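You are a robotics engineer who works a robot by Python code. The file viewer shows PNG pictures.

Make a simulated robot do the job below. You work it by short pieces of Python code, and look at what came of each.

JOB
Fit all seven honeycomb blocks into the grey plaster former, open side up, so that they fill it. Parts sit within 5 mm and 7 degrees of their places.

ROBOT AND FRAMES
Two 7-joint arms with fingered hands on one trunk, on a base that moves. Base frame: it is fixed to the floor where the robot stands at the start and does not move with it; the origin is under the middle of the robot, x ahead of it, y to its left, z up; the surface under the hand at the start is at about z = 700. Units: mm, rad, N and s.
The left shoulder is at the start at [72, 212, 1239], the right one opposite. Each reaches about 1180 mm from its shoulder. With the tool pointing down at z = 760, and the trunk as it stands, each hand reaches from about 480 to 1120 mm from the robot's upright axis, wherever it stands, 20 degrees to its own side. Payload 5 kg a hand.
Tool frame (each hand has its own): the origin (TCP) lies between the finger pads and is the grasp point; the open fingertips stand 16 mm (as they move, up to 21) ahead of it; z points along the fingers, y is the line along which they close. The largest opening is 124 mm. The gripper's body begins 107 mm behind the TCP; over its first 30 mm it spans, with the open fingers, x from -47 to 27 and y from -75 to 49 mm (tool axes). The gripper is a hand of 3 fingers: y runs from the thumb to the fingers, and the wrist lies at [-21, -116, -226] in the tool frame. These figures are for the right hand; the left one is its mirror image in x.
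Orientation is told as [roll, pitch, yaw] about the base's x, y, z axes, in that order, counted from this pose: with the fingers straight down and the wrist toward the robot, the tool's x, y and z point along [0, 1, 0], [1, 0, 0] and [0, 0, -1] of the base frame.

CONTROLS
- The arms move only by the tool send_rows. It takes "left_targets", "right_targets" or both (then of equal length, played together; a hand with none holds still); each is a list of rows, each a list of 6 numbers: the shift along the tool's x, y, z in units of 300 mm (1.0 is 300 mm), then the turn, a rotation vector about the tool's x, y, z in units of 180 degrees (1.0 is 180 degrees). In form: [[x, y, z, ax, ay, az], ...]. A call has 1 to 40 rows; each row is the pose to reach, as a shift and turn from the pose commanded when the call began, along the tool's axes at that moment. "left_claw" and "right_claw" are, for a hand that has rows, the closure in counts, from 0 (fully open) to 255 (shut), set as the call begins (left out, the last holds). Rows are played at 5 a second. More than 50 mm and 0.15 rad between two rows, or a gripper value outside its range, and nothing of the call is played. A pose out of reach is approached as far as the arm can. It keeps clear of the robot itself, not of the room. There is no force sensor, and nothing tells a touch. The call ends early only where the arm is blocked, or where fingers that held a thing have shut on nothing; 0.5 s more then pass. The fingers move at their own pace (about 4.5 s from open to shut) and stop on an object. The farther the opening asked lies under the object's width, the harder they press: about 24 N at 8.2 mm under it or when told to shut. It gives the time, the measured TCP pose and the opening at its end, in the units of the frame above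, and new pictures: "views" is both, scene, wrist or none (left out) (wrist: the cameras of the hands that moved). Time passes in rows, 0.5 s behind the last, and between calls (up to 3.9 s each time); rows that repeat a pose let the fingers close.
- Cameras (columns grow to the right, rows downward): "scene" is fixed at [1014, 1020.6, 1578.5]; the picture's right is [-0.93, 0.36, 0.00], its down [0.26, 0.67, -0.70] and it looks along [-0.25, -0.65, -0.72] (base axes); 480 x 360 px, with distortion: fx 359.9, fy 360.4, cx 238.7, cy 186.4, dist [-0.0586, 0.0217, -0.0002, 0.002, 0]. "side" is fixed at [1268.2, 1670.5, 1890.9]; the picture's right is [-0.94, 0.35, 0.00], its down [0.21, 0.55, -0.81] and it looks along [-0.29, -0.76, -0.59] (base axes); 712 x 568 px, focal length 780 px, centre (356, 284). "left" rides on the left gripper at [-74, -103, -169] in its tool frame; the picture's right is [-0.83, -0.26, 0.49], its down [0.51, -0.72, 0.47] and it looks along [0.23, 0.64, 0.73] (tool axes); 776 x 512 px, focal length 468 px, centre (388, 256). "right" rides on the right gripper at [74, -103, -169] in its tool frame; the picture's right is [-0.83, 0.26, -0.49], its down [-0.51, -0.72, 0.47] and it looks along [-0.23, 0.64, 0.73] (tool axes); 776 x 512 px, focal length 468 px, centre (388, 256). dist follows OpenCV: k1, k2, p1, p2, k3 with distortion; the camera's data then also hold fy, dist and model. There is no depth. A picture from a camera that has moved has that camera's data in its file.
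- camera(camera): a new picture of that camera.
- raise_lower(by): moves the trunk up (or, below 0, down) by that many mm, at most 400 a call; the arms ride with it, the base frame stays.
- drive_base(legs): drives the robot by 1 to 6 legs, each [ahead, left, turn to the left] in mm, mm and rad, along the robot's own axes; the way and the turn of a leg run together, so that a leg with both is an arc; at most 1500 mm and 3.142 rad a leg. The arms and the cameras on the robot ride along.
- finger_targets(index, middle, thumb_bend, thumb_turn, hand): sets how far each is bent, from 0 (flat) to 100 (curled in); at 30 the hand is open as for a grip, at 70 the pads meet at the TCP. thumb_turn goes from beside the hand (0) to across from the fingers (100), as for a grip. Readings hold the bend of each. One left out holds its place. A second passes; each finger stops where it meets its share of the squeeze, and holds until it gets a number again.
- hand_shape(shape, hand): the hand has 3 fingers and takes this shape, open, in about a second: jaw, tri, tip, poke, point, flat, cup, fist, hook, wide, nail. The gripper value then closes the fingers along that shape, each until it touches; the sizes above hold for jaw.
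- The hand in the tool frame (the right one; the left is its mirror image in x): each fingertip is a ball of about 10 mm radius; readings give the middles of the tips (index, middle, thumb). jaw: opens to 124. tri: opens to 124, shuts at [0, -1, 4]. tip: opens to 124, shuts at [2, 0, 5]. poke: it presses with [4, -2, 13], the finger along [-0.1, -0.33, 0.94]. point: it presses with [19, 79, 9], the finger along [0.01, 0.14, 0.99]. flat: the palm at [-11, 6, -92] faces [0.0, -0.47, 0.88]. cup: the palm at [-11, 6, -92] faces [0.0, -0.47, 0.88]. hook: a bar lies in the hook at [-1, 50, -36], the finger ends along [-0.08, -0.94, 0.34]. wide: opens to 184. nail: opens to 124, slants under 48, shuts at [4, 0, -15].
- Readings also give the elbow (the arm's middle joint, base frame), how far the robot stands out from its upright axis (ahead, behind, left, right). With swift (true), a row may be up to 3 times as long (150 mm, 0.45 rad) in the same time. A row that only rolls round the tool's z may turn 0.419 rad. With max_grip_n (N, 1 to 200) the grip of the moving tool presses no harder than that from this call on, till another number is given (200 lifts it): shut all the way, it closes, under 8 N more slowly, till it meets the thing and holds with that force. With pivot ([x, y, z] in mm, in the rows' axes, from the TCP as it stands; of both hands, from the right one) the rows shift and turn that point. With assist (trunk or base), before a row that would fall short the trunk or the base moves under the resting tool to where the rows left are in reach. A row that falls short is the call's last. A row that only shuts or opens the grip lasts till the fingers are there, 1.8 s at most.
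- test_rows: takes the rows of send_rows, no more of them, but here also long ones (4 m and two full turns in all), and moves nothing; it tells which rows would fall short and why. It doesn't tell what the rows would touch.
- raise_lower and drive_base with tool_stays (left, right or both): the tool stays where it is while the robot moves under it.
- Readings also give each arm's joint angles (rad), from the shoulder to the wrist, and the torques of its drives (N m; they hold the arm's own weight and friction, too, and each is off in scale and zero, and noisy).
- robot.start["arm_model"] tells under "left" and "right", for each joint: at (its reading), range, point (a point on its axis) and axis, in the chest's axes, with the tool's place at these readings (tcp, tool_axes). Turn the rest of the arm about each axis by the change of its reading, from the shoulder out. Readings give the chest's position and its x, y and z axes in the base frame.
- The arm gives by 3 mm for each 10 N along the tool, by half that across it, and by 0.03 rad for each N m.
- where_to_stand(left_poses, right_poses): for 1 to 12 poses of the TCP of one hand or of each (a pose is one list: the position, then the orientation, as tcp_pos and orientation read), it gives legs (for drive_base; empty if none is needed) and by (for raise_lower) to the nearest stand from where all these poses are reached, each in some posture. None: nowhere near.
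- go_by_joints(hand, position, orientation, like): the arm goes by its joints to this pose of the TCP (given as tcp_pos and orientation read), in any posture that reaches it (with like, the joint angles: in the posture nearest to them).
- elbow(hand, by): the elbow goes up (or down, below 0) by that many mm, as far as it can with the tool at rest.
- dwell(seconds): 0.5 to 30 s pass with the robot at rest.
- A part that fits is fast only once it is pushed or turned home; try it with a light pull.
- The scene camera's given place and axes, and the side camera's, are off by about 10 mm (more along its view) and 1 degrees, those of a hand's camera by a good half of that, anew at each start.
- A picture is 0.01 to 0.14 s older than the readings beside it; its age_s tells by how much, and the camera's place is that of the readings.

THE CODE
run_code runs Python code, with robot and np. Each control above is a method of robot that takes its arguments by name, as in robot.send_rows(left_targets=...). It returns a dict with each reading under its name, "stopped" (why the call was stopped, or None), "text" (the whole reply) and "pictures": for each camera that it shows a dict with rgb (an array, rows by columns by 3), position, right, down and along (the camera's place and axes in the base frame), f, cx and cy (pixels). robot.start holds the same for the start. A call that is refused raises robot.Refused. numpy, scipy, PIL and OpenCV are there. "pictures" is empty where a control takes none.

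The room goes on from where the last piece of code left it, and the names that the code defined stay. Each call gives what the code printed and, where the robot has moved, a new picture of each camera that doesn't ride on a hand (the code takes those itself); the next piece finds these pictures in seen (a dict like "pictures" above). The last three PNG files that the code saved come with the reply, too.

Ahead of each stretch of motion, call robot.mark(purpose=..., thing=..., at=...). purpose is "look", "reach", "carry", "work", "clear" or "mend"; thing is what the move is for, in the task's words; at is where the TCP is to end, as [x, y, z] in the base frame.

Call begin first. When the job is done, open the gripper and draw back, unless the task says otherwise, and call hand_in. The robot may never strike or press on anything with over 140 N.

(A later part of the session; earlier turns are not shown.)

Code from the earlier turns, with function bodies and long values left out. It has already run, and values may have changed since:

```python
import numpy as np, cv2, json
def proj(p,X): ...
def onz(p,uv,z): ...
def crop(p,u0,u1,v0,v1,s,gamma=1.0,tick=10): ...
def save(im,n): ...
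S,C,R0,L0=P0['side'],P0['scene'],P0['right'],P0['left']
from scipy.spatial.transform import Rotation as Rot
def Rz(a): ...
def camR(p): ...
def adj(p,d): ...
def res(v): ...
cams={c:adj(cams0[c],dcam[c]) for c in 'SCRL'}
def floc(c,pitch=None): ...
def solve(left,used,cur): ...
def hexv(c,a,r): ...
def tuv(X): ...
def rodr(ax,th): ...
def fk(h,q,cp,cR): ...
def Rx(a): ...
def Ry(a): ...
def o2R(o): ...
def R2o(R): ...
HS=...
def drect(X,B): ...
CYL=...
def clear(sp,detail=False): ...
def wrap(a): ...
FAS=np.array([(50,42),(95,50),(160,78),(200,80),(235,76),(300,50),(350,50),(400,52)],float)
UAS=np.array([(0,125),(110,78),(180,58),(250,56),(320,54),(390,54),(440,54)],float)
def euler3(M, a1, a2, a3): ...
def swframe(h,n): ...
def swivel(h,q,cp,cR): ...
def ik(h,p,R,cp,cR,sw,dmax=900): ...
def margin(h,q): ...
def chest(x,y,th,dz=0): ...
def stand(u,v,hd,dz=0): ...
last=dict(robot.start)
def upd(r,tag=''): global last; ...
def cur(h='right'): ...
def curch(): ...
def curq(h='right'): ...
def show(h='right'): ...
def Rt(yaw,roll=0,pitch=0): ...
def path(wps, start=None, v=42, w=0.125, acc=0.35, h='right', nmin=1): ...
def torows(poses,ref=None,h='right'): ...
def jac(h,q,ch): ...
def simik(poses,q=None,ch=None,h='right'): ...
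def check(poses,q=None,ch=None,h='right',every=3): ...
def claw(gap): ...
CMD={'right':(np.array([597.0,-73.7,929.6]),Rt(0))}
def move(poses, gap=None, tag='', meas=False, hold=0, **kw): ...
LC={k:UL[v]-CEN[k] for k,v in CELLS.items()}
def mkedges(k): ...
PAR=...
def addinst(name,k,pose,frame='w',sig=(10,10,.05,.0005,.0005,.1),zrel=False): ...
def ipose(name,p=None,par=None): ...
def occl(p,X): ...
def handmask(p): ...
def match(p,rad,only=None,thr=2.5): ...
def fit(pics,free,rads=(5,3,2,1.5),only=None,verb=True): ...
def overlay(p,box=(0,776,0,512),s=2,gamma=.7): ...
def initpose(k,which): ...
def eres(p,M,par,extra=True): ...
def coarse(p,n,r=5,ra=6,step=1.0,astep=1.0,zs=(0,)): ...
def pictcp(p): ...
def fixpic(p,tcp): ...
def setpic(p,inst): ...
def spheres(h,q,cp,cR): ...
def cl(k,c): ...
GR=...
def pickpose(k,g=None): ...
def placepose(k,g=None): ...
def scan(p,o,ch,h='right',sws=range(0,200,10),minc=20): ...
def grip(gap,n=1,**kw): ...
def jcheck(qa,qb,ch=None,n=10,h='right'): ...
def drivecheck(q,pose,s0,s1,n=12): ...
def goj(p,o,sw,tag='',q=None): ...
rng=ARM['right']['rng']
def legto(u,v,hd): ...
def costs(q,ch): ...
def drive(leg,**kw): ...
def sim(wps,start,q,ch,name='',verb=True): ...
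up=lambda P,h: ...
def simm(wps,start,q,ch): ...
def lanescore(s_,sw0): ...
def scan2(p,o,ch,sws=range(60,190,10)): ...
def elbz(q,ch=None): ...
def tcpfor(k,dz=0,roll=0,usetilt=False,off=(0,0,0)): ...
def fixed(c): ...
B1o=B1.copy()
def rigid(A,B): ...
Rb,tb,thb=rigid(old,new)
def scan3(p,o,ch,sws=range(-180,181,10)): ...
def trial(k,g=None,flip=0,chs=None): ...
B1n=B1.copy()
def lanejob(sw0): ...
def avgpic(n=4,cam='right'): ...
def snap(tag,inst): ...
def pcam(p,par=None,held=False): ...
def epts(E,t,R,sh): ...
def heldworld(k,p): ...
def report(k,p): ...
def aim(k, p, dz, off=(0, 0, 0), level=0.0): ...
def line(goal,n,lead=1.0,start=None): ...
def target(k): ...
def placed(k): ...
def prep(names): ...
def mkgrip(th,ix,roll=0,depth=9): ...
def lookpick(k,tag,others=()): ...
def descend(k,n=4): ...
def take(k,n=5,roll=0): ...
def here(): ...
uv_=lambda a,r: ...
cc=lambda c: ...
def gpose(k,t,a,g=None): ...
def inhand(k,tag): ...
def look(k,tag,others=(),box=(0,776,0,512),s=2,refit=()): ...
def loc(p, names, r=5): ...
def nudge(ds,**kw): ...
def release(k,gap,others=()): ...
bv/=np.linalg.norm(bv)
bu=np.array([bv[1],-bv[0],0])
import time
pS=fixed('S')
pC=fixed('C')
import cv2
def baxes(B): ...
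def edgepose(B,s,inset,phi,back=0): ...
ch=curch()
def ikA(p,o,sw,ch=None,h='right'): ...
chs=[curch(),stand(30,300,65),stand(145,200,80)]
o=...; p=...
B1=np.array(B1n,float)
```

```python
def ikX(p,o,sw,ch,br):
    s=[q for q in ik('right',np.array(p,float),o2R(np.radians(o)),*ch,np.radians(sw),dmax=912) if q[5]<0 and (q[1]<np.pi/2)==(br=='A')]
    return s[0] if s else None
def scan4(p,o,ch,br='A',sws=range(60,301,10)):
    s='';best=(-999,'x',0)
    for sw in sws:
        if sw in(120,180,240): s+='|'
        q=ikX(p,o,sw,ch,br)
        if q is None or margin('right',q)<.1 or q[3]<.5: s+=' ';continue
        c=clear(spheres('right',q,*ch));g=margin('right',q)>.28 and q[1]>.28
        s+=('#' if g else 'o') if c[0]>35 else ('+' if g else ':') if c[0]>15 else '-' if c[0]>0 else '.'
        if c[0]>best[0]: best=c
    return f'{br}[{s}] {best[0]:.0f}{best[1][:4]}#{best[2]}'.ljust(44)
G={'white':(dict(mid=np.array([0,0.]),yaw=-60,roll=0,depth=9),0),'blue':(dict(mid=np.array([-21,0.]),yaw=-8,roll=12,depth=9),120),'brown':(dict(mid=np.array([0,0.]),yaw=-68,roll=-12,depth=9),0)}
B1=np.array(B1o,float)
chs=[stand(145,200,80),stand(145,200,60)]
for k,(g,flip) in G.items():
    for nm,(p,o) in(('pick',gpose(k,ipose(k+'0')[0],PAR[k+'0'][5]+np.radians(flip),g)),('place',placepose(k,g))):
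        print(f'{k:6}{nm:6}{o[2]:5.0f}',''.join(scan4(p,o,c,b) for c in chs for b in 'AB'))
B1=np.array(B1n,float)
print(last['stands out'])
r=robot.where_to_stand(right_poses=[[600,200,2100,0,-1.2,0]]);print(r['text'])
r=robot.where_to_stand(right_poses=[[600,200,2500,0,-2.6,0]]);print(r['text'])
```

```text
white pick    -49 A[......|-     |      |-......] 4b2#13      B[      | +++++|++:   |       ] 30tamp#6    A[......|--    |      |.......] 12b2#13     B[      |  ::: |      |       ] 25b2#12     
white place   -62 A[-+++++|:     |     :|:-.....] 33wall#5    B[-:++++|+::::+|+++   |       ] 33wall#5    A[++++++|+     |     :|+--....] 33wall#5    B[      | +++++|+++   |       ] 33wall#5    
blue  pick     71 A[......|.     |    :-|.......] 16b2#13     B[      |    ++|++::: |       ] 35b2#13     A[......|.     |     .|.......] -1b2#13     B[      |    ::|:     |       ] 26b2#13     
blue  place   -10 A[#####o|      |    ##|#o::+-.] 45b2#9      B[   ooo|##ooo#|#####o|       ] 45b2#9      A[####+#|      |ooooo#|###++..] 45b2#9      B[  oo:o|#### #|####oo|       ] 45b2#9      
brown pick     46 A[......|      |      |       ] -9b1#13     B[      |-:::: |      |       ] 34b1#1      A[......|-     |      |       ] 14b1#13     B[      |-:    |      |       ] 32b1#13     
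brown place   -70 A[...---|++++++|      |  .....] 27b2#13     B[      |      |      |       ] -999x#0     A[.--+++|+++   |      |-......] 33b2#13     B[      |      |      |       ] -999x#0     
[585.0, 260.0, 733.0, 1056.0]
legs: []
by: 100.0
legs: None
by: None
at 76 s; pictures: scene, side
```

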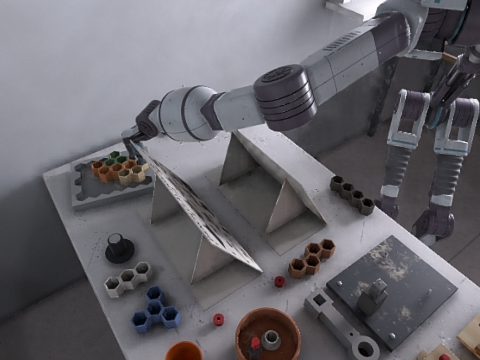

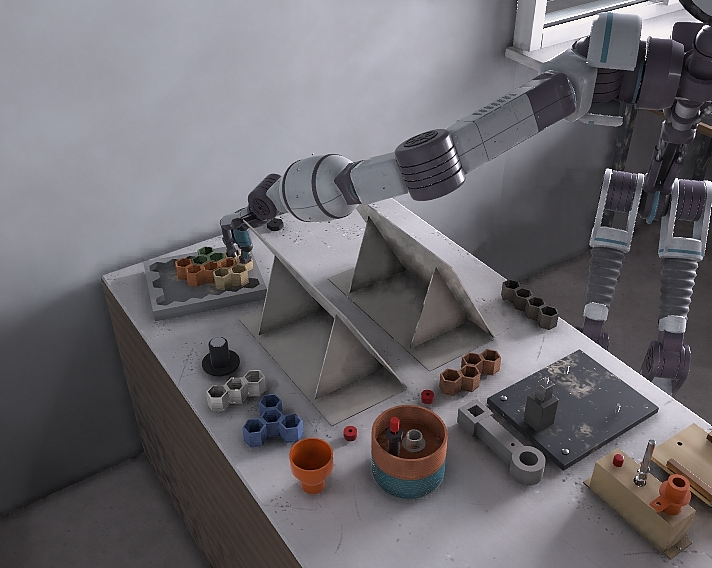

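```python
def sols(p,o,ch,sws=range(60,241,10)):
    out=[]
    for sw in sws:
        for q in ik('right',np.array(p,float),o2R(np.radians(o)),*ch,np.radians(sw),dmax=912):
            if q[5]<0 and -3<q[0]+q[2]<2.2 and q[3]>.45:
                sp=spheres('right',q,*ch);c=clear(np.delete(sp,[5,6,8],0));m=min(margin('right',q),q[1])
                out.append((min(c[0],65)-250*max(0,.33-m),sw,q,c,m))
    return sorted(out,key=lambda t:-t[0])
def bs(p,o,ch):
    s=sols(p,o,ch)
    if not s: return ' '*34
    b=s[0];ok=[x[1] for x in s if x[0]>25];return f'{b[3][0]:4.0f}{b[3][1][:2]} m{b[4]:.2f} j4={b[2][3]:.2f} {min(ok) if ok else b[1]}..{max(ok) if ok else ""}'.ljust(34)
def wall(k,cell,ang,roll=0,depth=9,rev=False,outer=False):
    c=cl(k,cell);mid=c+uv_(ang,18.4 if outer else 21.05)
    return dict(mid=mid,yaw=(ang+180 if rev else ang)-8,roll=roll,depth=depth,tx=2.6,ty=-1.5,w=3 if outer else 8.4)
CG={'dark':[(wall('dark',1,0,20),0),(wall('dark',1,0,20),180),(wall('dark',1,60,0,5,outer=True),0),(wall('dark',1,60,0,5,outer=True),180)],
'blue':[(wall('blue',8,0,12),120),(wall('blue',9,60,0),0),(wall('blue',9,60,0),120),(wall('blue',8,0,0),0),(wall('blue',8,0,-12),0),(wall('blue',9,-60,0),0)],
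'white':[(wall('white',24,-60,0,5,outer=True),0),(wall('white',24,-60,-12,5,outer=True),0),(wall('white',24,-120,0,6,rev=True,outer=True),0),(wall('white',24,-120,10,6,rev=True,outer=True),0),(wall('white',24,0,-15),0)],
'brown':[(wall('brown',10,-60,0),180),(wall('brown',10,-60,-12),0),(wall('brown',10,-60,12),180),(wall('brown',16,0,0,5,outer=True),180),(wall('brown',10,60,0),180),(wall('brown',21,60,0),180)]}
B1=np.array(B1o,float)
ST=[(138,110,80),(138,150,80),(138,110,92),(138,200,85)];chs=[stand(*s) for s in ST];print(' '*26,*[str(s).ljust(33) for s in ST])
for k,L in CG.items():
    for i,(g,flip) in enumerate(L):
        for nm,(p,o) in(('pick',gpose(k,ipose(k+'0')[0],PAR[k+'0'][5]+np.radians(flip),g)),('place',placepose(k,g))):
            print(f'{k:6}{i} {nm:6}{np.degrees(wrap(np.radians(o[2]))):5.0f} r{o[0]:3.0f}',''.join(bs(p,o,c) for c in chs))
B1=np.array(B1n,float)
```

```text
(138, 110, 80)                    (138, 150, 80)                    (138, 110, 92)                    (138, 200, 85)                   
dark  0 pick    -84 r 20   70b1 m0.27 j4=2.25 100..110       72b1 m0.19 j4=2.32 100..110       71b1 m0.18 j4=2.33 100..110       77b1 m0.08 j4=2.43 100..        
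dark  0 place   -10 r 20   40b2 m0.42 j4=1.66 60..230        40b2 m0.48 j4=1.60 60..230        40b2 m0.35 j4=1.59 60..230        40b2 m0.40 j4=1.49 60..230      
dark  1 pick     96 r 20   45b1 m0.03 j4=2.48 180..          52b1 m0.01 j4=2.50 60..           58b1 m0.01 j4=2.50 60..           73b1 m0.00 j4=2.51 60..         
dark  1 place   -10 r 20   40b2 m0.42 j4=1.66 60..230        40b2 m0.48 j4=1.60 60..230        40b2 m0.35 j4=1.59 60..230        40b2 m0.40 j4=1.49 60..230      
dark  2 pick    -24 r  0   65b1 m0.11 j4=2.41 100..         113b1 m0.04 j4=2.47 110..         113b1 m0.03 j4=2.48 110..                                          
dark  2 place    50 r  0   73wa m0.58 j4=1.50 60..230        73b2 m0.58 j4=1.44 60..230        73b2 m0.42 j4=1.42 60..230        73b2 m0.52 j4=1.31 60..230      
dark  3 pick    156 r  0   70b1 m0.04 j4=2.47 160..          71b1 m0.01 j4=2.51 170..          69b1 m0.00 j4=2.51 170..                                          
dark  3 place    50 r  0   73wa m0.58 j4=1.50 60..230        73b2 m0.58 j4=1.44 60..230        73b2 m0.42 j4=1.42 60..230        73b2 m0.52 j4=1.31 60..230      
blue  0 pick     71 r 12   30b2 m0.32 j4=0.97 170..170       32b2 m0.33 j4=0.98 170..180       31b2 m0.54 j4=0.97 170..190       31b2 m0.48 j4=0.98 170..190     
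blue  0 place   -10 r 12   45b2 m0.64 j4=1.47 60..230        45b2 m0.48 j4=1.41 60..230        45b2 m0.48 j4=1.39 60..230        45b2 m0.60 j4=1.27 60..230      
blue  1 pick     11 r  0   -1b2 m0.39 j4=1.25 140..          -1b2 m0.50 j4=1.28 140..          -1b2 m0.87 j4=1.28 140..          -1b2 m0.85 j4=1.33 140..        
blue  1 place    50 r  0   66wa m0.79 j4=1.07 60..220        72b1 m0.76 j4=0.98 60..220        66b1 m0.64 j4=0.95 60..120        73b1 m0.51 j4=0.76 70..220      
blue  2 pick    131 r  0                                                                                                         -4b2 m0.38 j4=0.49 110..        
blue  2 place    50 r  0   66wa m0.79 j4=1.07 60..220        72b1 m0.76 j4=0.98 60..220        66b1 m0.64 j4=0.95 60..120        73b1 m0.51 j4=0.76 70..220      
blue  3 pick    -49 r  0   -4b2 m0.55 j4=1.03 120..          13b2 m0.31 j4=1.10 160..          17b2 m0.38 j4=1.11 180..          20b2 m0.35 j4=1.20 180..        
blue  3 place   -10 r  0   18b2 m0.41 j4=1.49 130..          18b2 m0.38 j4=1.43 130..          18b2 m0.37 j4=1.42 190..          18b2 m0.44 j4=1.32 190..        
blue  4 pick    -49 r-12   -1b2 m0.37 j4=0.75 130..           4b2 m0.34 j4=0.86 130..           4b2 m0.43 j4=0.86 130..          41b2 m0.28 j4=0.99 170..180     
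blue  4 place   -10 r-12   22b2 m0.64 j4=1.48 150..          22b2 m0.56 j4=1.43 150..          22b2 m0.35 j4=1.42 170..          22b2 m0.34 j4=1.34 160..        
blue  5 pick   -109 r  0                                                                                                         16b2 m0.33 j4=0.56 140..        
blue  5 place   -70 r  0   34b2 m0.79 j4=1.21 60..200        34b2 m0.79 j4=1.16 70..200        34b2 m0.45 j4=1.14 70..200        34b2 m0.33 j4=1.05 80..190      
white 0 pick    -57 r  0   39b2 m0.33 j4=1.02 160..180       41b2 m0.38 j4=1.06 150..190       40b2 m0.58 j4=1.06 140..190       43b2 m0.49 j4=1.11 140..200     
white 0 place   -70 r  0   28wa m0.47 j4=1.10 60..200        28wa m0.53 j4=1.02 60..190        28wa m0.58 j4=0.99 70..100        28wa m0.62 j4=0.84 80..110      
white 1 pick    -57 r-12   14b2 m0.44 j4=0.75 130..          16b2 m0.44 j4=0.80 130..          16b2 m0.61 j4=0.80 130..          40b2 m0.30 j4=0.87 160..180     
white 1 place   -70 r-12   31wa m0.38 j4=0.88 60..190        31wa m0.48 j4=0.78 70..190        31wa m0.50 j4=0.75 70..110        31wa m0.50 j4=0.53 60..190      
white 2 pick     63 r  0   26b2 m0.47 j4=1.17 160..200       26b2 m0.44 j4=1.16 160..200       26b2 m0.43 j4=1.16 160..210       25b2 m0.36 j4=1.13 160..210     
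white 2 place    50 r  0  -49wa m0.79 j4=0.84 60..          -49wa m0.64 j4=0.67 60..          -49wa m0.59 j4=0.62 60..                                           
white 3 pick     63 r 10   37b2 m0.45 j4=1.02 160..190       36b2 m0.49 j4=1.00 170..190       35b2 m0.75 j4=0.99 170..200       32b2 m0.70 j4=0.95 170..200     
white 3 place    50 r 10  -81wa m0.49 j4=0.52 60..                                                                                                               
white 4 pick      3 r-15   22b2 m0.44 j4=1.18 170..          23b2 m0.49 j4=1.21 170..          22b2 m0.68 j4=1.21 170..          23b2 m0.56 j4=1.24 180..        
white 4 place   -10 r-15   74wa m0.75 j4=1.20 60..220        74wa m0.75 j4=1.12 60..220        74wa m0.62 j4=1.10 60..230        74wa m0.48 j4=0.95 70..220      
brown 0 pick   -134 r  0   57b1 m0.31 j4=1.66 100..140       57b1 m0.33 j4=1.73 100..150       57b1 m0.52 j4=1.74 100..150       57b1 m0.55 j4=1.84 100..150     
brown 0 place   -70 r  0   62b2 m0.41 j4=1.02 70..200        56b2 m0.48 j4=0.96 80..190        49b2 m0.33 j4=0.94 80..190        35b2 m0.44 j4=0.83 90..190      
brown 1 pick     46 r-12   33b1 m0.31 j4=2.20 130..140       33b1 m0.25 j4=2.26 140..          33b1 m0.24 j4=2.27 140..          33b1 m0.17 j4=2.35 140..        
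brown 1 place   -70 r-12   45b2 m0.73 j4=0.76 90..190        35b2 m0.50 j4=0.68 120..170       29b2 m0.34 j4=0.65 120..130                                       
brown 2 pick   -134 r 12   60po m0.31 j4=1.62 100..140       54b1 m0.52 j4=1.70 100..140       60po m0.38 j4=1.71 100..160       60po m0.35 j4=1.82 100..160     
brown 2 place   -70 r 12   42b2 m0.57 j4=1.20 60..200        42b2 m0.50 j4=1.15 70..200        42b2 m0.38 j4=1.13 70..200        42b2 m0.36 j4=1.03 80..200      
brown 3 pick    -74 r  0   15b1 m0.23 j4=1.90 110..          15b1 m0.23 j4=1.97 110..          15b1 m0.24 j4=1.98 120..          15b1 m0.25 j4=2.09 130..        
brown 3 place   -10 r  0   83wa m0.80 j4=1.09 60..220        87b1 m0.67 j4=1.00 60..220        82b1 m0.55 j4=0.98 60..220        71b1 m0.52 j4=0.82 80..120      
brown 4 pick    -14 r  0   47b1 m0.13 j4=2.03 130..          47b1 m0.11 j4=2.10 130..          -1b1 m0.30 j4=2.10 110..          -4b1 m0.31 j4=2.20 110..        
brown 4 place    50 r  0   78wa m0.44 j4=0.85 60..210        73b1 m0.69 j4=0.73 60..200        68b1 m0.59 j4=0.69 60..240                                        
brown 5 pick    -14 r  0   40b1 m0.03 j4=2.15 120..          14b1 m0.12 j4=2.21 110..          42b1 m0.05 j4=2.22 160..          41b1 m0.12 j4=2.32 160..        
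brown 5 place    50 r  0    8wa m0.70 j4=0.74 60..            8wa m0.52 j4=0.55 60..            8wa m0.46 j4=0.49 60..
at 76 s; pictures: none, as the robot has not moved
```

```python
B1=np.array(B1n,float);ch=curch()
for phi in (35,45):
    pre=edgepose(B1,200,16,phi,back=65);pin=edgepose(B1,200,16,phi)
    wp=[(np.array([994.5,18,775]),[3,-1,-69]),(np.array([975,0,825]),[5,0,-60]),(np.array([860,-10,915]),[phi*.5,14,-18]),pre]
    e,q=sim(wp,cur(),curq(),ch,'to pre');print(pre)
    e,q=sim([pin],e,q,ch,'pin')
    B1=np.array(B1o,float);end=edgepose(B1,200,16,phi);e2,q2=sim([end],e,q,ch,'drag');print(clear(spheres('right',q2,*ch),True))
    out=edgepose(B1,200,16,phi,back=70);e3,q3=sim([out],e2,q2,ch,'out')
    B1=np.array(B1n,float)
```

```text
to pre        n=16 sw -123..-106->-123 j2 0.57..0.85 j4min 1.33 marg j6:0.48 dq 0.48 {'b2': (25, 9, 'r0'), 'b1': (41, 6, 'r15')} [ 2.47  0.79  1.8   1.71 -1.7  -1.52 -1.39] 
(array([736.386,  87.12 , 928.155]), array([35.   , 30.443, 14.083]))
pin           n=3 sw -126..-124->-126 j2 0.78..0.78 j4min 1.75 marg j6:0.51 dq 0.05 {'b1': (17, 6, 'r2')} [ 2.44  0.78  1.9   1.82 -1.65 -1.44 -1.48] 
drag          n=4 sw -125..-123->-123 j2 0.79..0.87 j4min 1.86 marg j1:0.50 dq 0.06 {'b1': (-7, 8, 'r0')} [ 2.47  0.87  1.81  2.   -1.58 -1.46 -1.58] 
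{'b1': (17, 6)}
out           n=3 sw -122..-119->-119 j2 0.87..0.88 j4min 1.90 marg j6:0.44 dq 0.06 {'b1': (22, 6, 'r0')} [ 2.48  0.88  1.69  1.9  -1.64 -1.57 -1.49] 
to pre        n=17 sw -126..-106->-126 j2 0.57..0.92 j4min 1.33 marg j6:0.39 dq 0.47 {'b2': (25, 9, 'r0'), 'b1': (53, 6, 'r16')} [ 2.48  0.9   1.82  1.65 -1.7  -1.61 -1.32] 
(array([734.828,  77.23 , 921.49 ]), array([45.   , 30.443, 14.083]))
pin           n=3 sw -128..-126->-128 j2 0.87..0.89 j4min 1.68 marg j6:0.42 dq 0.06 {'b1': (20, 6, 'r2')} [ 2.46  0.87  1.92  1.77 -1.67 -1.53 -1.41] 
drag          n=4 sw -128..-124->-124 j2 0.88..0.96 j4min 1.81 marg j6:0.44 dq 0.06 {'b1': (-5, 8, 'r0')} [ 2.49  0.96  1.82  1.95 -1.6  -1.56 -1.51] 
{'b1': (20, 6)}
out           n=3 sw -123..-120->-120 j2 0.97..0.98 j4min 1.83 marg j6:0.34 dq 0.05 {'b1': (27, 6, 'r0')} [ 2.49  0.98  1.71  1.83 -1.63 -1.67 -1.42]
at 76 s; pictures: none, as the robot has not moved
```

```python
B1=np.array(B1n,float);ch=curch();phi=42
pre=edgepose(B1,195,16,phi,back=80)
wp=[(np.array([975,-2,825]),[6,1,-60]),(np.array([850,-20,915]),[phi*.5,15,-18]),pre]
st=(cur()[0]+[0,-1,30],cur()[1])
ps=path(wp,start=st,w=.115);o=simik([st]+ps)
for (p,R),(q,e) in zip(ps,o[1:]):
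    T=np.array([[0,36,5],[0,-36,3],[-13,-5,-58]])@R.T+p
    print(p.round(0),q.round(2),(drect(T,B1)-10).round(0),clear(spheres('right',q,*ch),True))
print(cur()[1][:,2])
```

```text
[990.  11. 790.] [ 2.01  0.6   2.06  1.39 -1.67 -0.45  0.17] [325. 280. 261.] {'b1': (84, 13), 'b2': (30, 9)}
[979.  -0. 819.] [ 2.17  0.65  2.06  1.47 -1.51 -0.39 -0.2 ] [312. 258. 247.] {'b2': (59, 9)}
[964.  -5. 839.] [ 2.27  0.68  2.03  1.54 -1.28 -0.45 -0.56] [297. 237. 234.] {}
[949.  -9. 856.] [ 2.3   0.69  1.98  1.6  -1.16 -0.58 -0.77] [281. 216. 222.] {}
[932. -13. 872.] [ 2.33  0.71  1.93  1.63 -1.13 -0.71 -0.9 ] [266. 197. 212.] {}
[915. -15. 885.] [ 2.37  0.74  1.89  1.66 -1.14 -0.83 -1.  ] [250. 179. 204.] {}
[897. -18. 896.] [ 2.41  0.77  1.84  1.67 -1.17 -0.95 -1.07] [235. 164. 197.] {}
[880. -19. 905.] [ 2.43  0.8   1.81  1.67 -1.22 -1.05 -1.13] [219. 151. 192.] {}
[862. -20. 912.] [ 2.46  0.83  1.78  1.65 -1.28 -1.15 -1.18] [205. 140. 187.] {}
[845. -20. 916.] [ 2.48  0.87  1.75  1.64 -1.34 -1.24 -1.22] [190. 132. 183.] {'wall': (79, 0)}
[828. -15. 919.] [ 2.49  0.89  1.74  1.62 -1.39 -1.32 -1.25] [173. 122. 175.] {'wall': (67, 0)}
[811.  -5. 922.] [ 2.5   0.9   1.73  1.61 -1.46 -1.39 -1.27] [152. 109. 163.] {'wall': (61, 0)}
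[795.   8. 925.] [ 2.5   0.91  1.74  1.61 -1.52 -1.46 -1.29] [129.  94. 147.] {'wall': (60, 0)}
[778.  25. 927.] [ 2.5   0.91  1.75  1.61 -1.58 -1.51 -1.31] [103.  77. 129.] {'wall': (64, 0)}
[762.  44. 928.] [ 2.5   0.9   1.77  1.62 -1.64 -1.55 -1.32] [ 76.  60. 108.] {'wall': (71, 0)}
[748.  62. 929.] [ 2.49  0.89  1.79  1.63 -1.69 -1.58 -1.32] [53. 47. 89.] {'b1': (70, 6), 'wall': (80, 0)}
[741.  71. 929.] [ 2.49  0.88  1.8   1.64 -1.71 -1.6  -1.33] [42. 42. 79.] {'b1': (59, 6), 'wall': (86, 0)}
[ 0.056  0.007 -0.998]
at 76 s; pictures: none, as the robot has not moved
```

```python
nudge([(0,0,14),(-1,-1,34)])
robot.mark(purpose='mend',thing='instruction board pushed out of place',at=edgepose(B1,195,16,phi)[0].tolist())
wp=[(np.array([975,0,825]),[6,1,-60]),(np.array([850,0,915]),[phi*.5,15,-18]),pre]
ps=path(wp,w=.115);check(ps,every=6)
move(ps,gap=52,meas=True)
pw=snap('board pre',[]);save(cv2.resize(pw['rgb'].astype(np.uint8),None,fx=2,fy=2,interpolation=cv2.INTER_CUBIC),'w.png')
c=pcam(pw);a,b,n,L=baxes(B1);print(proj(c,np.array([B1[1]+b*s for s in(0,100,195,300)]))*2)
```

```text
t 77.1 stopped None tcp [994.1, 16.8, 779.6] ori [  3.21  -0.8  -69.1 ] gap 22.5 [[1.7, 20.8, 4.8], [-11.6, -4.4, -57.4], [-1.2, -23.5, 4.3]] [61.0, 93.0, 62.0, 100.0]
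  q [ 1.941  0.576  2.047  1.347 -1.749 -0.49   0.347] sw -106.7 clear {'b1': (76, 13), 'b2': (24, 9)} chest [  34.3  407.6 1249.7] base [2.7, 367.5, 0.939] tq [27.37, 4.0, -12.49, 0.28, -0.08, 1.16, 0.24]
   0 [989.  11. 794.] q [ 2.02  0.6   2.06  1.39 -1.69 -0.44  0.18] sw -112 {'b1': (87, 13), 'b2': (32, 9)} 
   5 [915.   0. 884.] q [ 2.39  0.72  1.9   1.67 -1.14 -0.81 -1.  ] sw -123 {} 
   11 [811.  12. 922.] q [ 2.52  0.88  1.75  1.64 -1.46 -1.36 -1.28] sw -125 {'wall': (78, 0)} 
   16 [741.  71. 929.] q [ 2.51  0.88  1.8   1.64 -1.73 -1.57 -1.32] sw -127 {'b1': (59, 6), 'wall': (86, 0)} 
t 81.0 stopped None tcp [741.7, 72.9, 928.6] ori [42.28 30.77 14.15] gap 48.6 [[0.1, 34.9, 4.7], [-11.6, -4.4, -57.4], [-0.1, -36.8, 4.0]] [52.0, 93.0, 54.0, 100.0]
  q [ 2.498  0.88   1.803  1.635 -1.719 -1.588 -1.316] sw -125.9 clear {'b1': (59, 6), 'wall': (86, 0)} chest [  35.6  407.6 1248.8] base [2.7, 367.4, 0.939] tq [13.63, -13.45, -10.14, -3.82, 0.23, -1.04, 0.07]
[[ 822.656 1023.104]
 [ 777.84   937.12 ]
 [ 713.778  814.154]
 [ 592.745  581.653]]
at 81 s; pictures: scene, side, w.png
```

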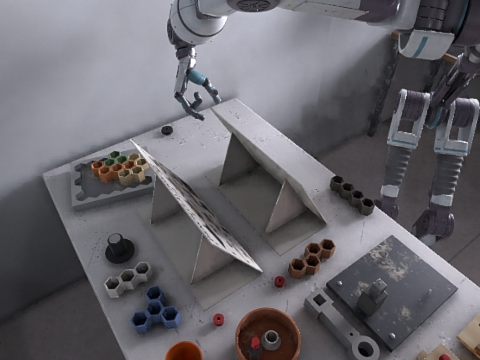

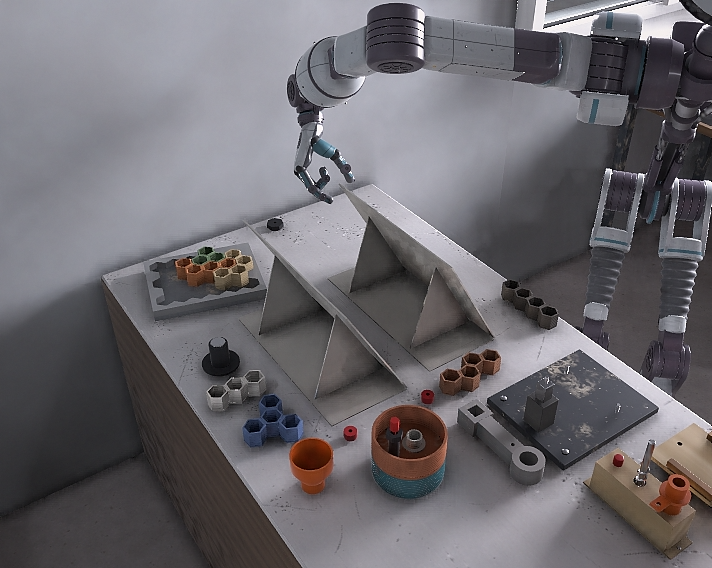

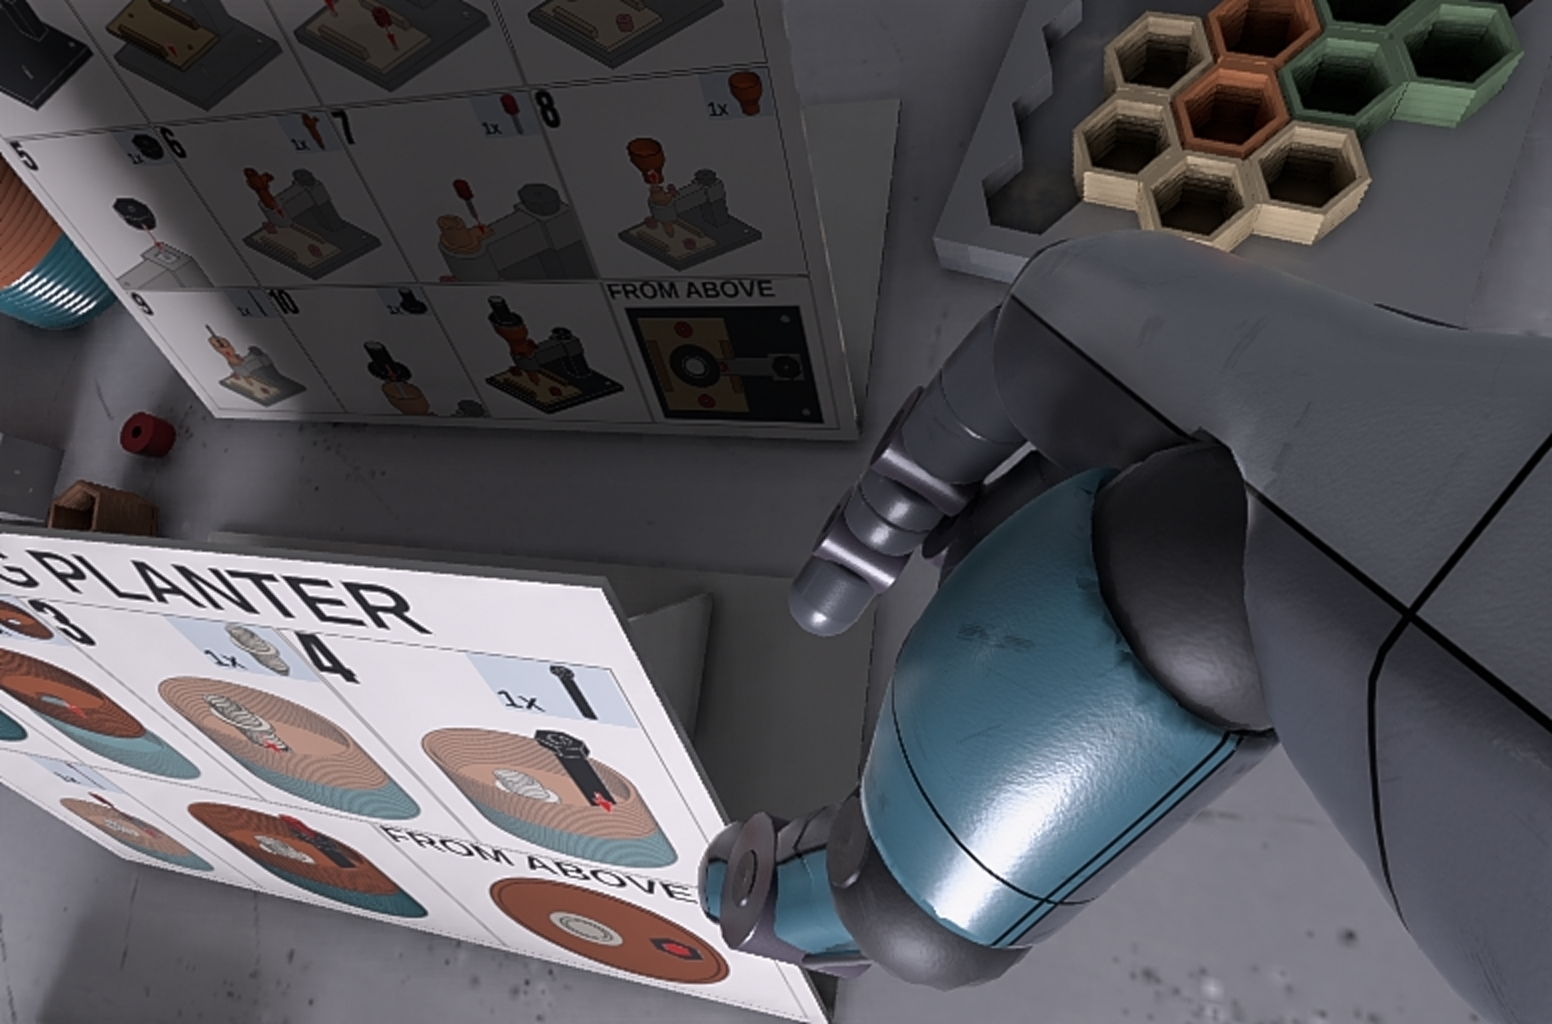

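```python
pin=edgepose(B1,195,15,phi)
move(path([pin],v=30),gap=30,meas=True)
grip(0,n=3)
B1a=np.array(B1n,float);B1b=np.array(B1o,float);Rr=Rz(-thb)
piv=np.r_[np.linalg.solve(np.eye(2)-Rr[:2,:2],(B1b[1]-Rr@B1a[1])[:2]),0];print('pivot',piv)
P0,R0p=CMD['right'][0].copy(),CMD['right'][1].copy()
dragp=lambda f,dz=0:(piv+Rz(-thb*f)@(P0-piv)+[0,0,dz],Rz(-thb*f)@R0p)
move([dragp(f,1.5) for f in(.04,.12,.21,.28)])
pS=fixed('S');im=pS['rgb'].copy()
sv=cv2.resize(im[150:400,250:550],None,fx=4,fy=4,interpolation=cv2.INTER_CUBIC)
cor=np.array([onz(cams['S'],np.array(x),703) for x in[(327.2,278.5),(429.6,371)]]).reshape(-1,3);print(cor)
for X in list(cor)+list(B1a):
    x=proj(cams['S'],piv+Rz(-thb*.28)@(X-piv));cv2.circle(sv,tuple(((np.array(x).ravel()-[250,150]+.5)*4).astype(int)),5,(255,0,0),1)
save(sv,'s.png')
pw=snap('board 1',[]);save(pw['rgb'].astype(np.uint8),'w.png')
```

```text
t 82.2 stopped None tcp [698.9, 114.4, 876.6] ori [41.88 30.54 13.75] gap 30.6 [[2.0, 24.8, 4.6], [-11.6, -4.4, -55.8], [-0.6, -25.3, 4.1]] [60.0, 93.0, 60.0, 100.0]
  q [ 2.463  0.848  1.918  1.785 -1.669 -1.482 -1.431] sw -128.3 clear {'b1': (20, 6)} chest [  35.5  407.6 1248.9] base [2.8, 367.4, 0.939] tq [14.0, -11.72, -9.64, -2.47, 0.13, -1.0, 0.17]
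t 84.3 stopped None tcp [699.2, 114.1, 876.3] ori [41.65 30.6  13.69] gap 0.0 [[2.9, 8.4, 5.0], [-11.7, -3.8, -65.1], [0.4, -9.3, 3.1]] [69.0, 97.0, 71.0, 100.0]
  q [ 2.463  0.848  1.918  1.785 -1.669 -1.48  -1.431] sw -128.3 clear {'b1': (20, 6)} chest [  35.6  407.5 1248.9] base [2.8, 367.4, 0.939] tq [15.6, -11.91, -9.74, -1.79, 0.12, -1.33, 0.06]
pivot [456.332 506.961   0.   ]
t 85.6 stopped None tcp [678.0, 101.6, 878.9] ori [41.71 30.19 10.49] gap 0.0 [[2.9, 8.4, 5.0], [-12.0, -2.9, -71.5], [0.4, -9.3, 3.1]] [69.0, 100.0, 71.0, 100.0]
  q [ 2.491  0.874  1.883  1.836 -1.653 -1.482 -1.461] sw -128.1 clear {'b1': (11, 6)} chest [  35.6  407.5 1248.4] base [2.8, 367.4, 0.939] tq [12.99, -13.04, -10.53, -1.93, 0.05, -1.3, 0.06]
[[792.186 127.551 703.   ]
 [689.758 534.119 703.   ]]
at 86 s; pictures: scene, side, s.png, w.png
```

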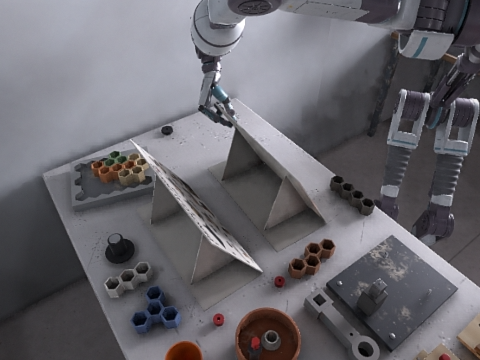

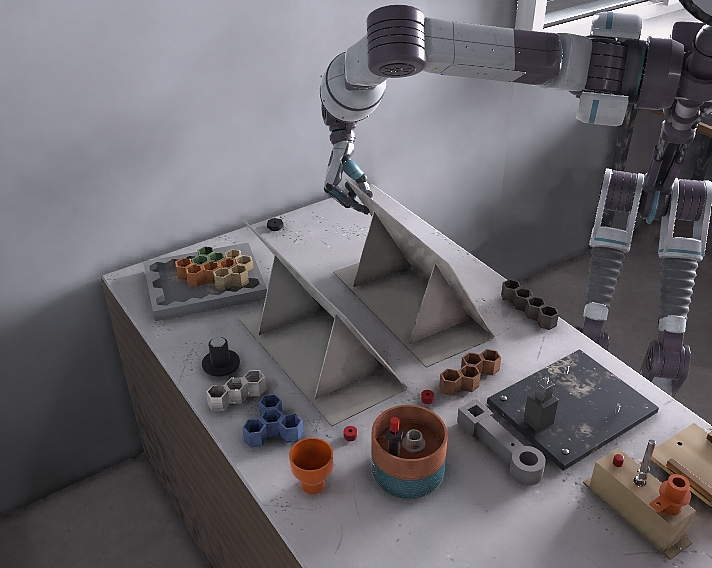

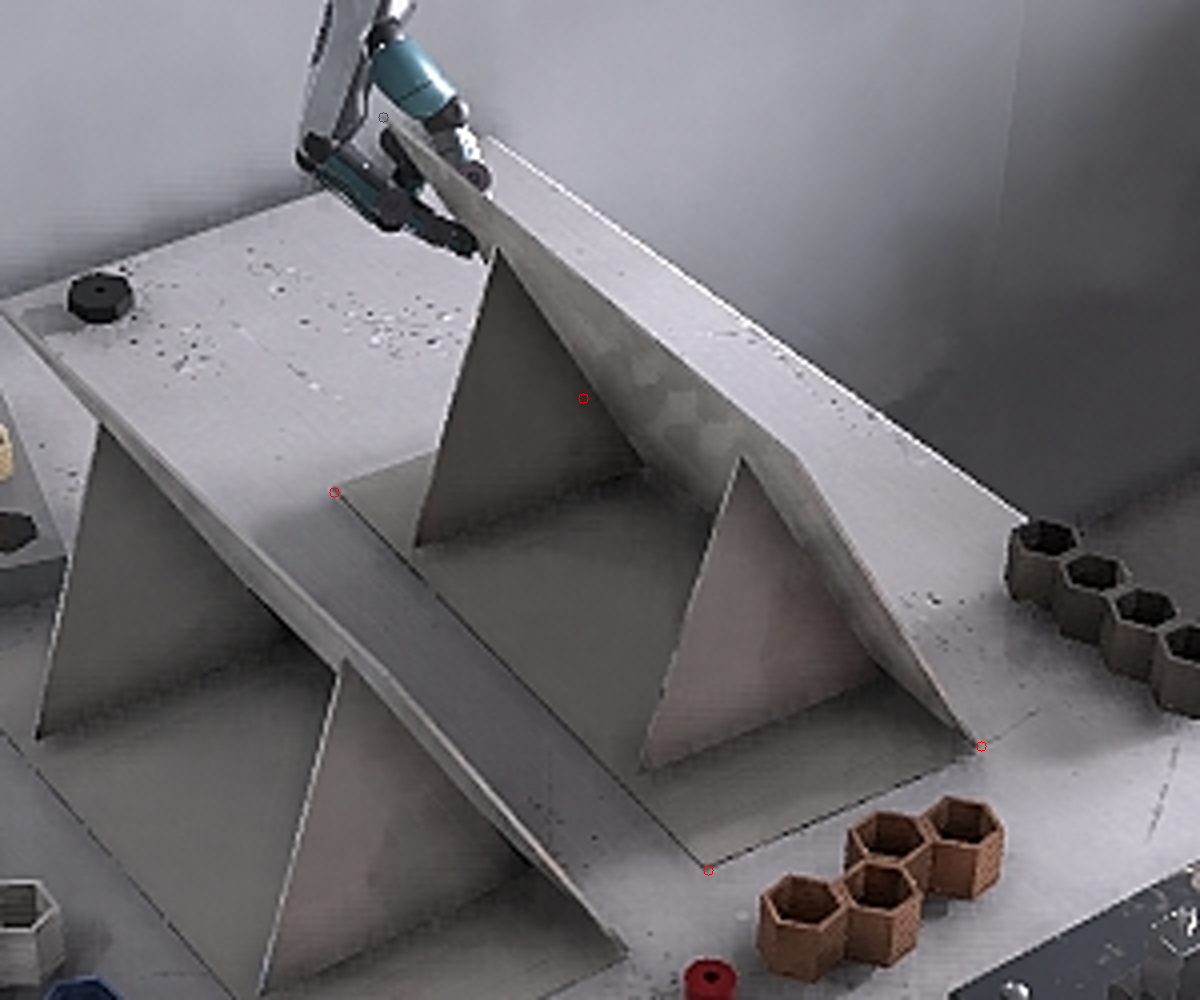

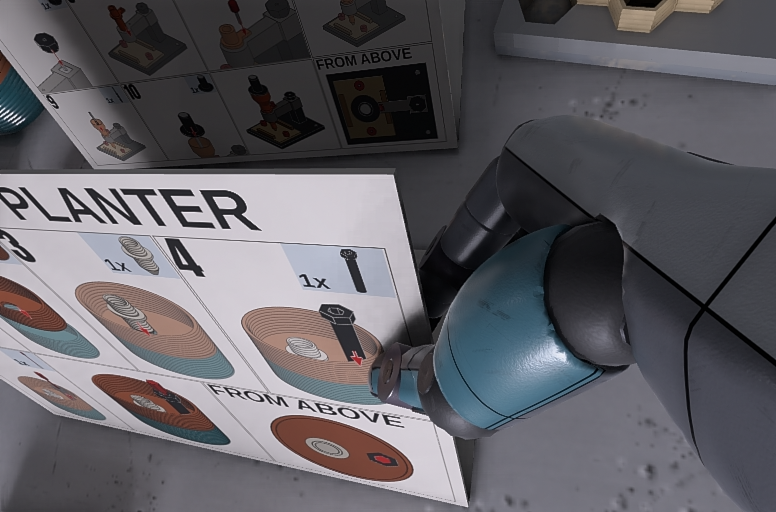

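```python
robot.mark(purpose='mend',thing='instruction board pushed out of place',at=dragp(1)[0].tolist())
B1=np.array(B1o,float)
move([dragp(f,dz) for f,dz in((.36,1.5),(.5,1.5),(.66,1.5),(.82,1.2),(.94,.5),(1.0,-.5))])
pS=fixed('S');im=pS['rgb'].copy()
a_=cv2.resize(im[150:400,250:550],None,fx=3,fy=3,interpolation=cv2.INTER_CUBIC);b_=cv2.resize(S['rgb'][150:400,250:550].astype(np.uint8),None,fx=3,fy=3,interpolation=cv2.INTER_CUBIC)
for sv in(a_,b_):
    for x in[(350.5,259),(420.5,357.2)]: cv2.circle(sv,tuple(((np.array(x)-[250,150]+.5)*3).astype(int)),5,(255,0,0),1)
save(np.hstack([a_,b_]),'s.png')
```

```text
t 87.1 stopped None tcp [614.3, 71.5, 876.5] ori [41.71 30.19  1.72] gap 0.0 [[2.9, 8.4, 5.0], [-12.0, -2.9, -71.5], [0.4, -9.3, 3.1]] [69.0, 100.0, 71.0, 100.0]
  q [ 2.501  0.944  1.819  1.965 -1.592 -1.513 -1.539] sw -124.9 clear {'b1': (21, 6)} chest [  35.6  407.4 1248.4] base [2.8, 367.4, 0.939] tq [8.77, -12.03, -9.74, -0.17, -0.24, -1.18, 0.05]
at 87 s; pictures: scene, side, s.png
```

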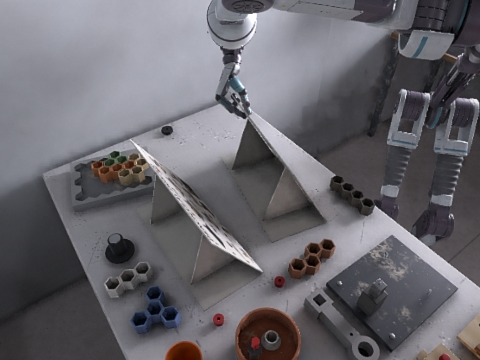

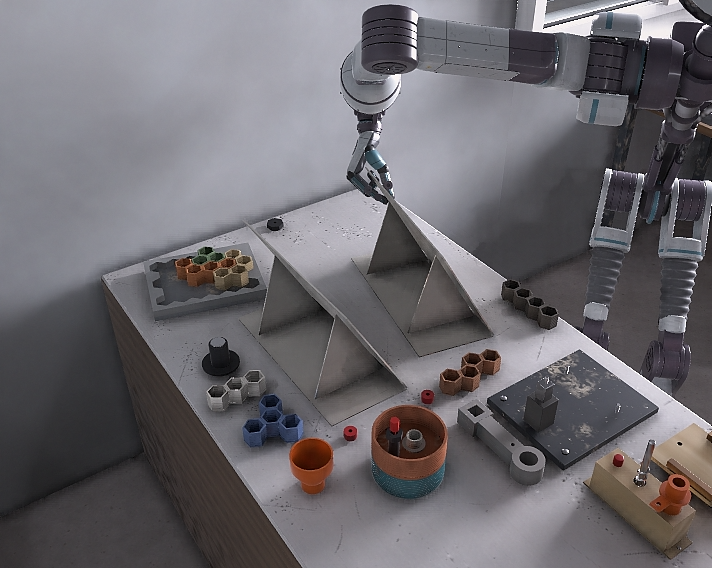

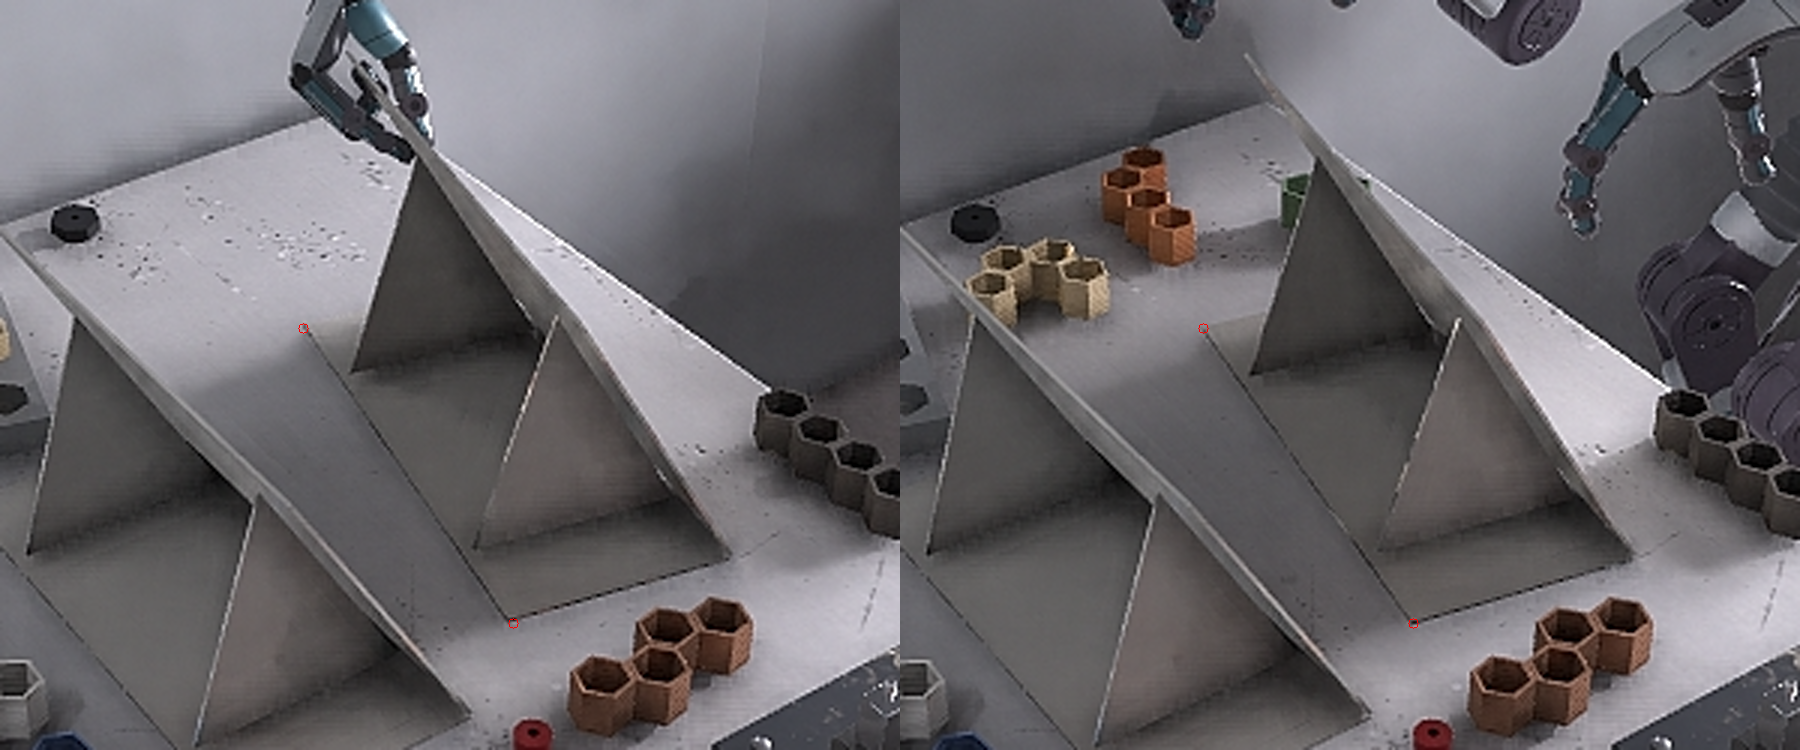

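```python
F2=(136,95,80);chF=stand(*F2);ch=curch()
GR['dark']=wall('dark',1,0,18)
pk=pickpose('dark');print(pk)
for h in (0,60,150,250):
    for s in sols(*up(pk,h),chF)[:3]: print(h,s[1],s[2].round(2),s[3],round(s[4],2))
p0,R_=cur();o0=np.degrees(R2o(R_))
e,q=sim([(p0-R_[:,2]*70,o0),(np.array([690,0,1010]),[30,25,-8])],cur(),curq(),ch,'out')
qr=sols(*up(pk,150),chF,[100])[0][2];print(qr)
jcheck(q,qr)
```

```text
(array([372.591, 415.251, 732.184]), array([ 18.   ,   0.   , -84.029]))
0 100 [ 1.78  0.69 -2.08  2.22  1.55 -1.6  -1.72] (np.float64(66.92949053216711), 'b1', 14) 0.29
0 110 [ 1.93  0.61 -2.26  2.22  1.62 -1.44 -1.72] (np.float64(120.607005280685), 'b1', 14) 0.29
0 120 [ 2.06  0.5  -2.42  2.22  1.69 -1.28 -1.73] (np.float64(125.42339774164074), 'table', 4) 0.15
60 100 [ 1.87  0.72 -2.05  2.31  1.65 -1.64 -1.68] (np.float64(105.06259909967142), 'b1', 14) 0.2
60 110 [ 2.04  0.64 -2.23  2.31  1.71 -1.47 -1.7 ] (np.float64(148.61286967971756), 'b1', 12) 0.2
60 120 [ 2.17  0.53 -2.39  2.31  1.77 -1.31 -1.73] (np.float64(185.2626221691508), 'b1', 12) 0.18
150 90 [ 1.81  0.8  -1.75  2.42  1.8  -1.85 -1.6 ] (np.float64(113.23579823798687), 'b1', 14) 0.1
150 100 [ 2.02  0.75 -1.98  2.42  1.83 -1.69 -1.64] (np.float64(164.4673150031464), 'b1', 12) 0.1
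150 110 [ 2.2   0.67 -2.17  2.42  1.88 -1.53 -1.69] (np.float64(201.345295616979), 'b1', 12) 0.1
250 90 [ 1.96  0.81 -1.64  2.48  2.06 -1.9  -1.54] (np.float64(174.66216286552705), 'b1', 16) 0.03
250 100 [ 2.19  0.78 -1.87  2.48  2.08 -1.75 -1.63] (np.float64(233.62432323596215), 'b1', 12) 0.03
250 100 [-0.95  2.36  1.27  2.48  2.08 -1.75 -1.63] (np.float64(233.76065892929438), 'b1', 12) 0.03
out           n=6 sw -124..-114->-114 j2 0.83..0.96 j4min 1.83 marg j6:0.35 dq 0.08 {'b1': (30, 6, 'r0')} [ 2.51  0.83  1.51  1.88 -1.54 -1.64 -1.35] 
[ 2.018  0.75  -1.976  2.416  1.835 -1.689 -1.644]
  0.00 [ 690.    0. 1010.] [30. 25. -8.] sw -114 {'wall': (83, 0)}
  0.10 [ 712. -123. 1163.] [ 10.   0. -23.] sw -99 {'wall': (56, 4)}
  0.20 [ 714. -166. 1382.] [-10. -28. -21.] sw -85 {'wall': (56, 6)}
  0.30 [ 697.  -87. 1616.] [-46. -49.   6.] sw -68 {}
  0.40 [ 667.  115. 1787.] [-98. -43.  52.] sw -39 {}
  0.50 [ 627.  391. 1830.] [-123.  -15.   76.] sw 11 {}
  0.60 [ 580.  656. 1718.] [-131.   21.   87.] sw 51 {}
  0.70 [ 528.  822. 1485.] [-124.   57.  103.] sw 71 {}
  0.80 [ 472.  838. 1209.] [ -26.   74. -154.] sw 83 {}
  0.90 [416. 712. 986.] [  12.   39. -115.] sw 92 {}
  1.00 [366. 508. 881.] [  18.    0. -110.] sw 100 {}
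at 87 s; pictures: none, as the robot has not moved
```

```python
from scipy.optimize import minimize
def segcost(qa,qb,ch,n=8,verb=False,cmin=75):
    Q=qa+np.linspace(0,1,n+1)[:,None]*(qb-qa);F=[fk('right',q,*ch) for q in Q];P=np.array([f[0] for f in F])
    d=P[-1]-P[0];t=np.clip((P-P[0])@d/(d@d),0,1);dev=np.linalg.norm(P-P[0]-t[:,None]*d,axis=1).max();sink=min(P[0,2],P[-1,2])-P[:,2].min()
    cl_=[];sf=[]
    for q,f in zip(Q[1:],F[1:]):
        sp=np.vstack([spheres('right',q,*ch),np.r_[f[0],30]]);cl_.append(clear(sp)[0]);s2=np.delete(sp,[20,21,22,23],0)
        sf.append((np.hypot(*(s2[:,:2]-ch[0][:2]).T)-s2[:,3]).min())
    cl_=np.array(cl_);sf=np.array(sf);L=np.linalg.norm(np.diff(P,axis=0),axis=1).sum();A=sum(np.linalg.norm(Rot.from_matrix(a[1]@b[1].T).as_rotvec()) for a,b in zip(F[1:],F[:-1]))
    if verb: print(f'dev {dev:.0f} sink {sink:.0f} clear {cl_.min():.0f} self {sf.min():.0f} L {L:.0f} A {A:.2f}')
    return L+120*A+15*np.sum((qb-qa)**2)+.2*max(0,dev-140)**2+.5*max(0,sink-20)**2+.3*np.sum(np.maximum(0,cmin-cl_)**2)+.2*np.sum(np.maximum(0,230-sf)**2)
e,qs=sim([(p0-R_[:,2]*90,o0)],cur(),curq(),ch,'out')
qr=sols(*up(pk,85),chF,[105])[0][2];print(qr)
def cost(qm): return segcost(qs,qm,ch)+segcost(qm,qr,ch)+3e4*max(0,.4-min(margin('right',qm),qm[1]))**2
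t0=time.time();res=minimize(cost,np.array([.9,.5,.7,2,0,-1.5,-1.0]),method='L-BFGS-B',options=dict(maxiter=40,eps=1e-4));print(res.fun,res.x,time.time()-t0);qm=res.x
segcost(qs,qm,ch,verb=True);segcost(qm,qr,ch,verb=True);jcheck(qs,qm,n=8);jcheck(qm,qr,n=8)
```

```text
out           n=4 sw -124..-120->-120 j2 0.95..0.97 j4min 1.82 marg j6:0.36 dq 0.05 {'b1': (27, 6, 'r0'), 'wall': (59, 0, 'r3')} [ 2.51  0.97  1.67  1.82 -1.64 -1.65 -1.42] 
[ 2.     0.691 -2.128  2.346  1.725 -1.571 -1.681]
22103.4609637631 [ 1.678  0.437  0.67   2.45   0.805 -1.944  0.837] 7.271875858306885
dev 338 sink 0 clear 63 self 397 L 1123 A 2.92
dev 330 sink 0 clear 96 self 265 L 1092 A 4.54
  0.00 [650.  13. 935.] [42. 30.  2.] sw -120 {'b1': (67, 6), 'wall': (59, 0)}
  0.12 [702. -34. 996.] [ 34.  24. -25.] sw -109 {'wall': (68, 0)}
  0.25 [ 753.  -70. 1089.] [ 36.  11. -42.] sw -99 {'wall': (63, 4)}
  0.38 [ 795.  -74. 1210.] [ 46.  -3. -52.] sw -90 {'wall': (66, 5)}
  0.50 [ 818.  -29. 1341.] [ 60. -15. -56.] sw -80 {}
  0.62 [ 815.   69. 1458.] [ 74. -25. -55.] sw -70 {}
  0.75 [ 780.  207. 1537.] [ 85. -35. -45.] sw -59 {}
  0.88 [ 711.  357. 1563.] [ 87. -42. -27.] sw -48 {}
  1.00 [ 614.  489. 1536.] [ 79. -43.   1.] sw -36 {'b1': (73, 19)}
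  0.00 [ 614.  489. 1536.] [ 79. -43.   1.] sw -36 {'b1': (73, 19)}
  0.12 [ 528.  605. 1524.] [ 22. -61.  54.] sw -14 {}
  0.25 [ 450.  697. 1465.] [-31. -43. 107.] sw 14 {}
  0.38 [ 390.  760. 1370.] [-47. -13. 129.] sw 40 {}
  0.50 [ 350.  789. 1252.] [-47.  16. 147.] sw 59 {}
  0.62 [ 331.  778. 1123.] [-32.  36. 174.] sw 72 {}
  0.75 [332. 726. 997.] [  -4.   39. -149.] sw 83 {}
  0.88 [346. 633. 889.] [  14.   23. -123.] sw 93 {}
  1.00 [366. 508. 816.] [  18.    0. -110.] sw 105 {}
at 87 s; pictures: none, as the robot has not moved
```

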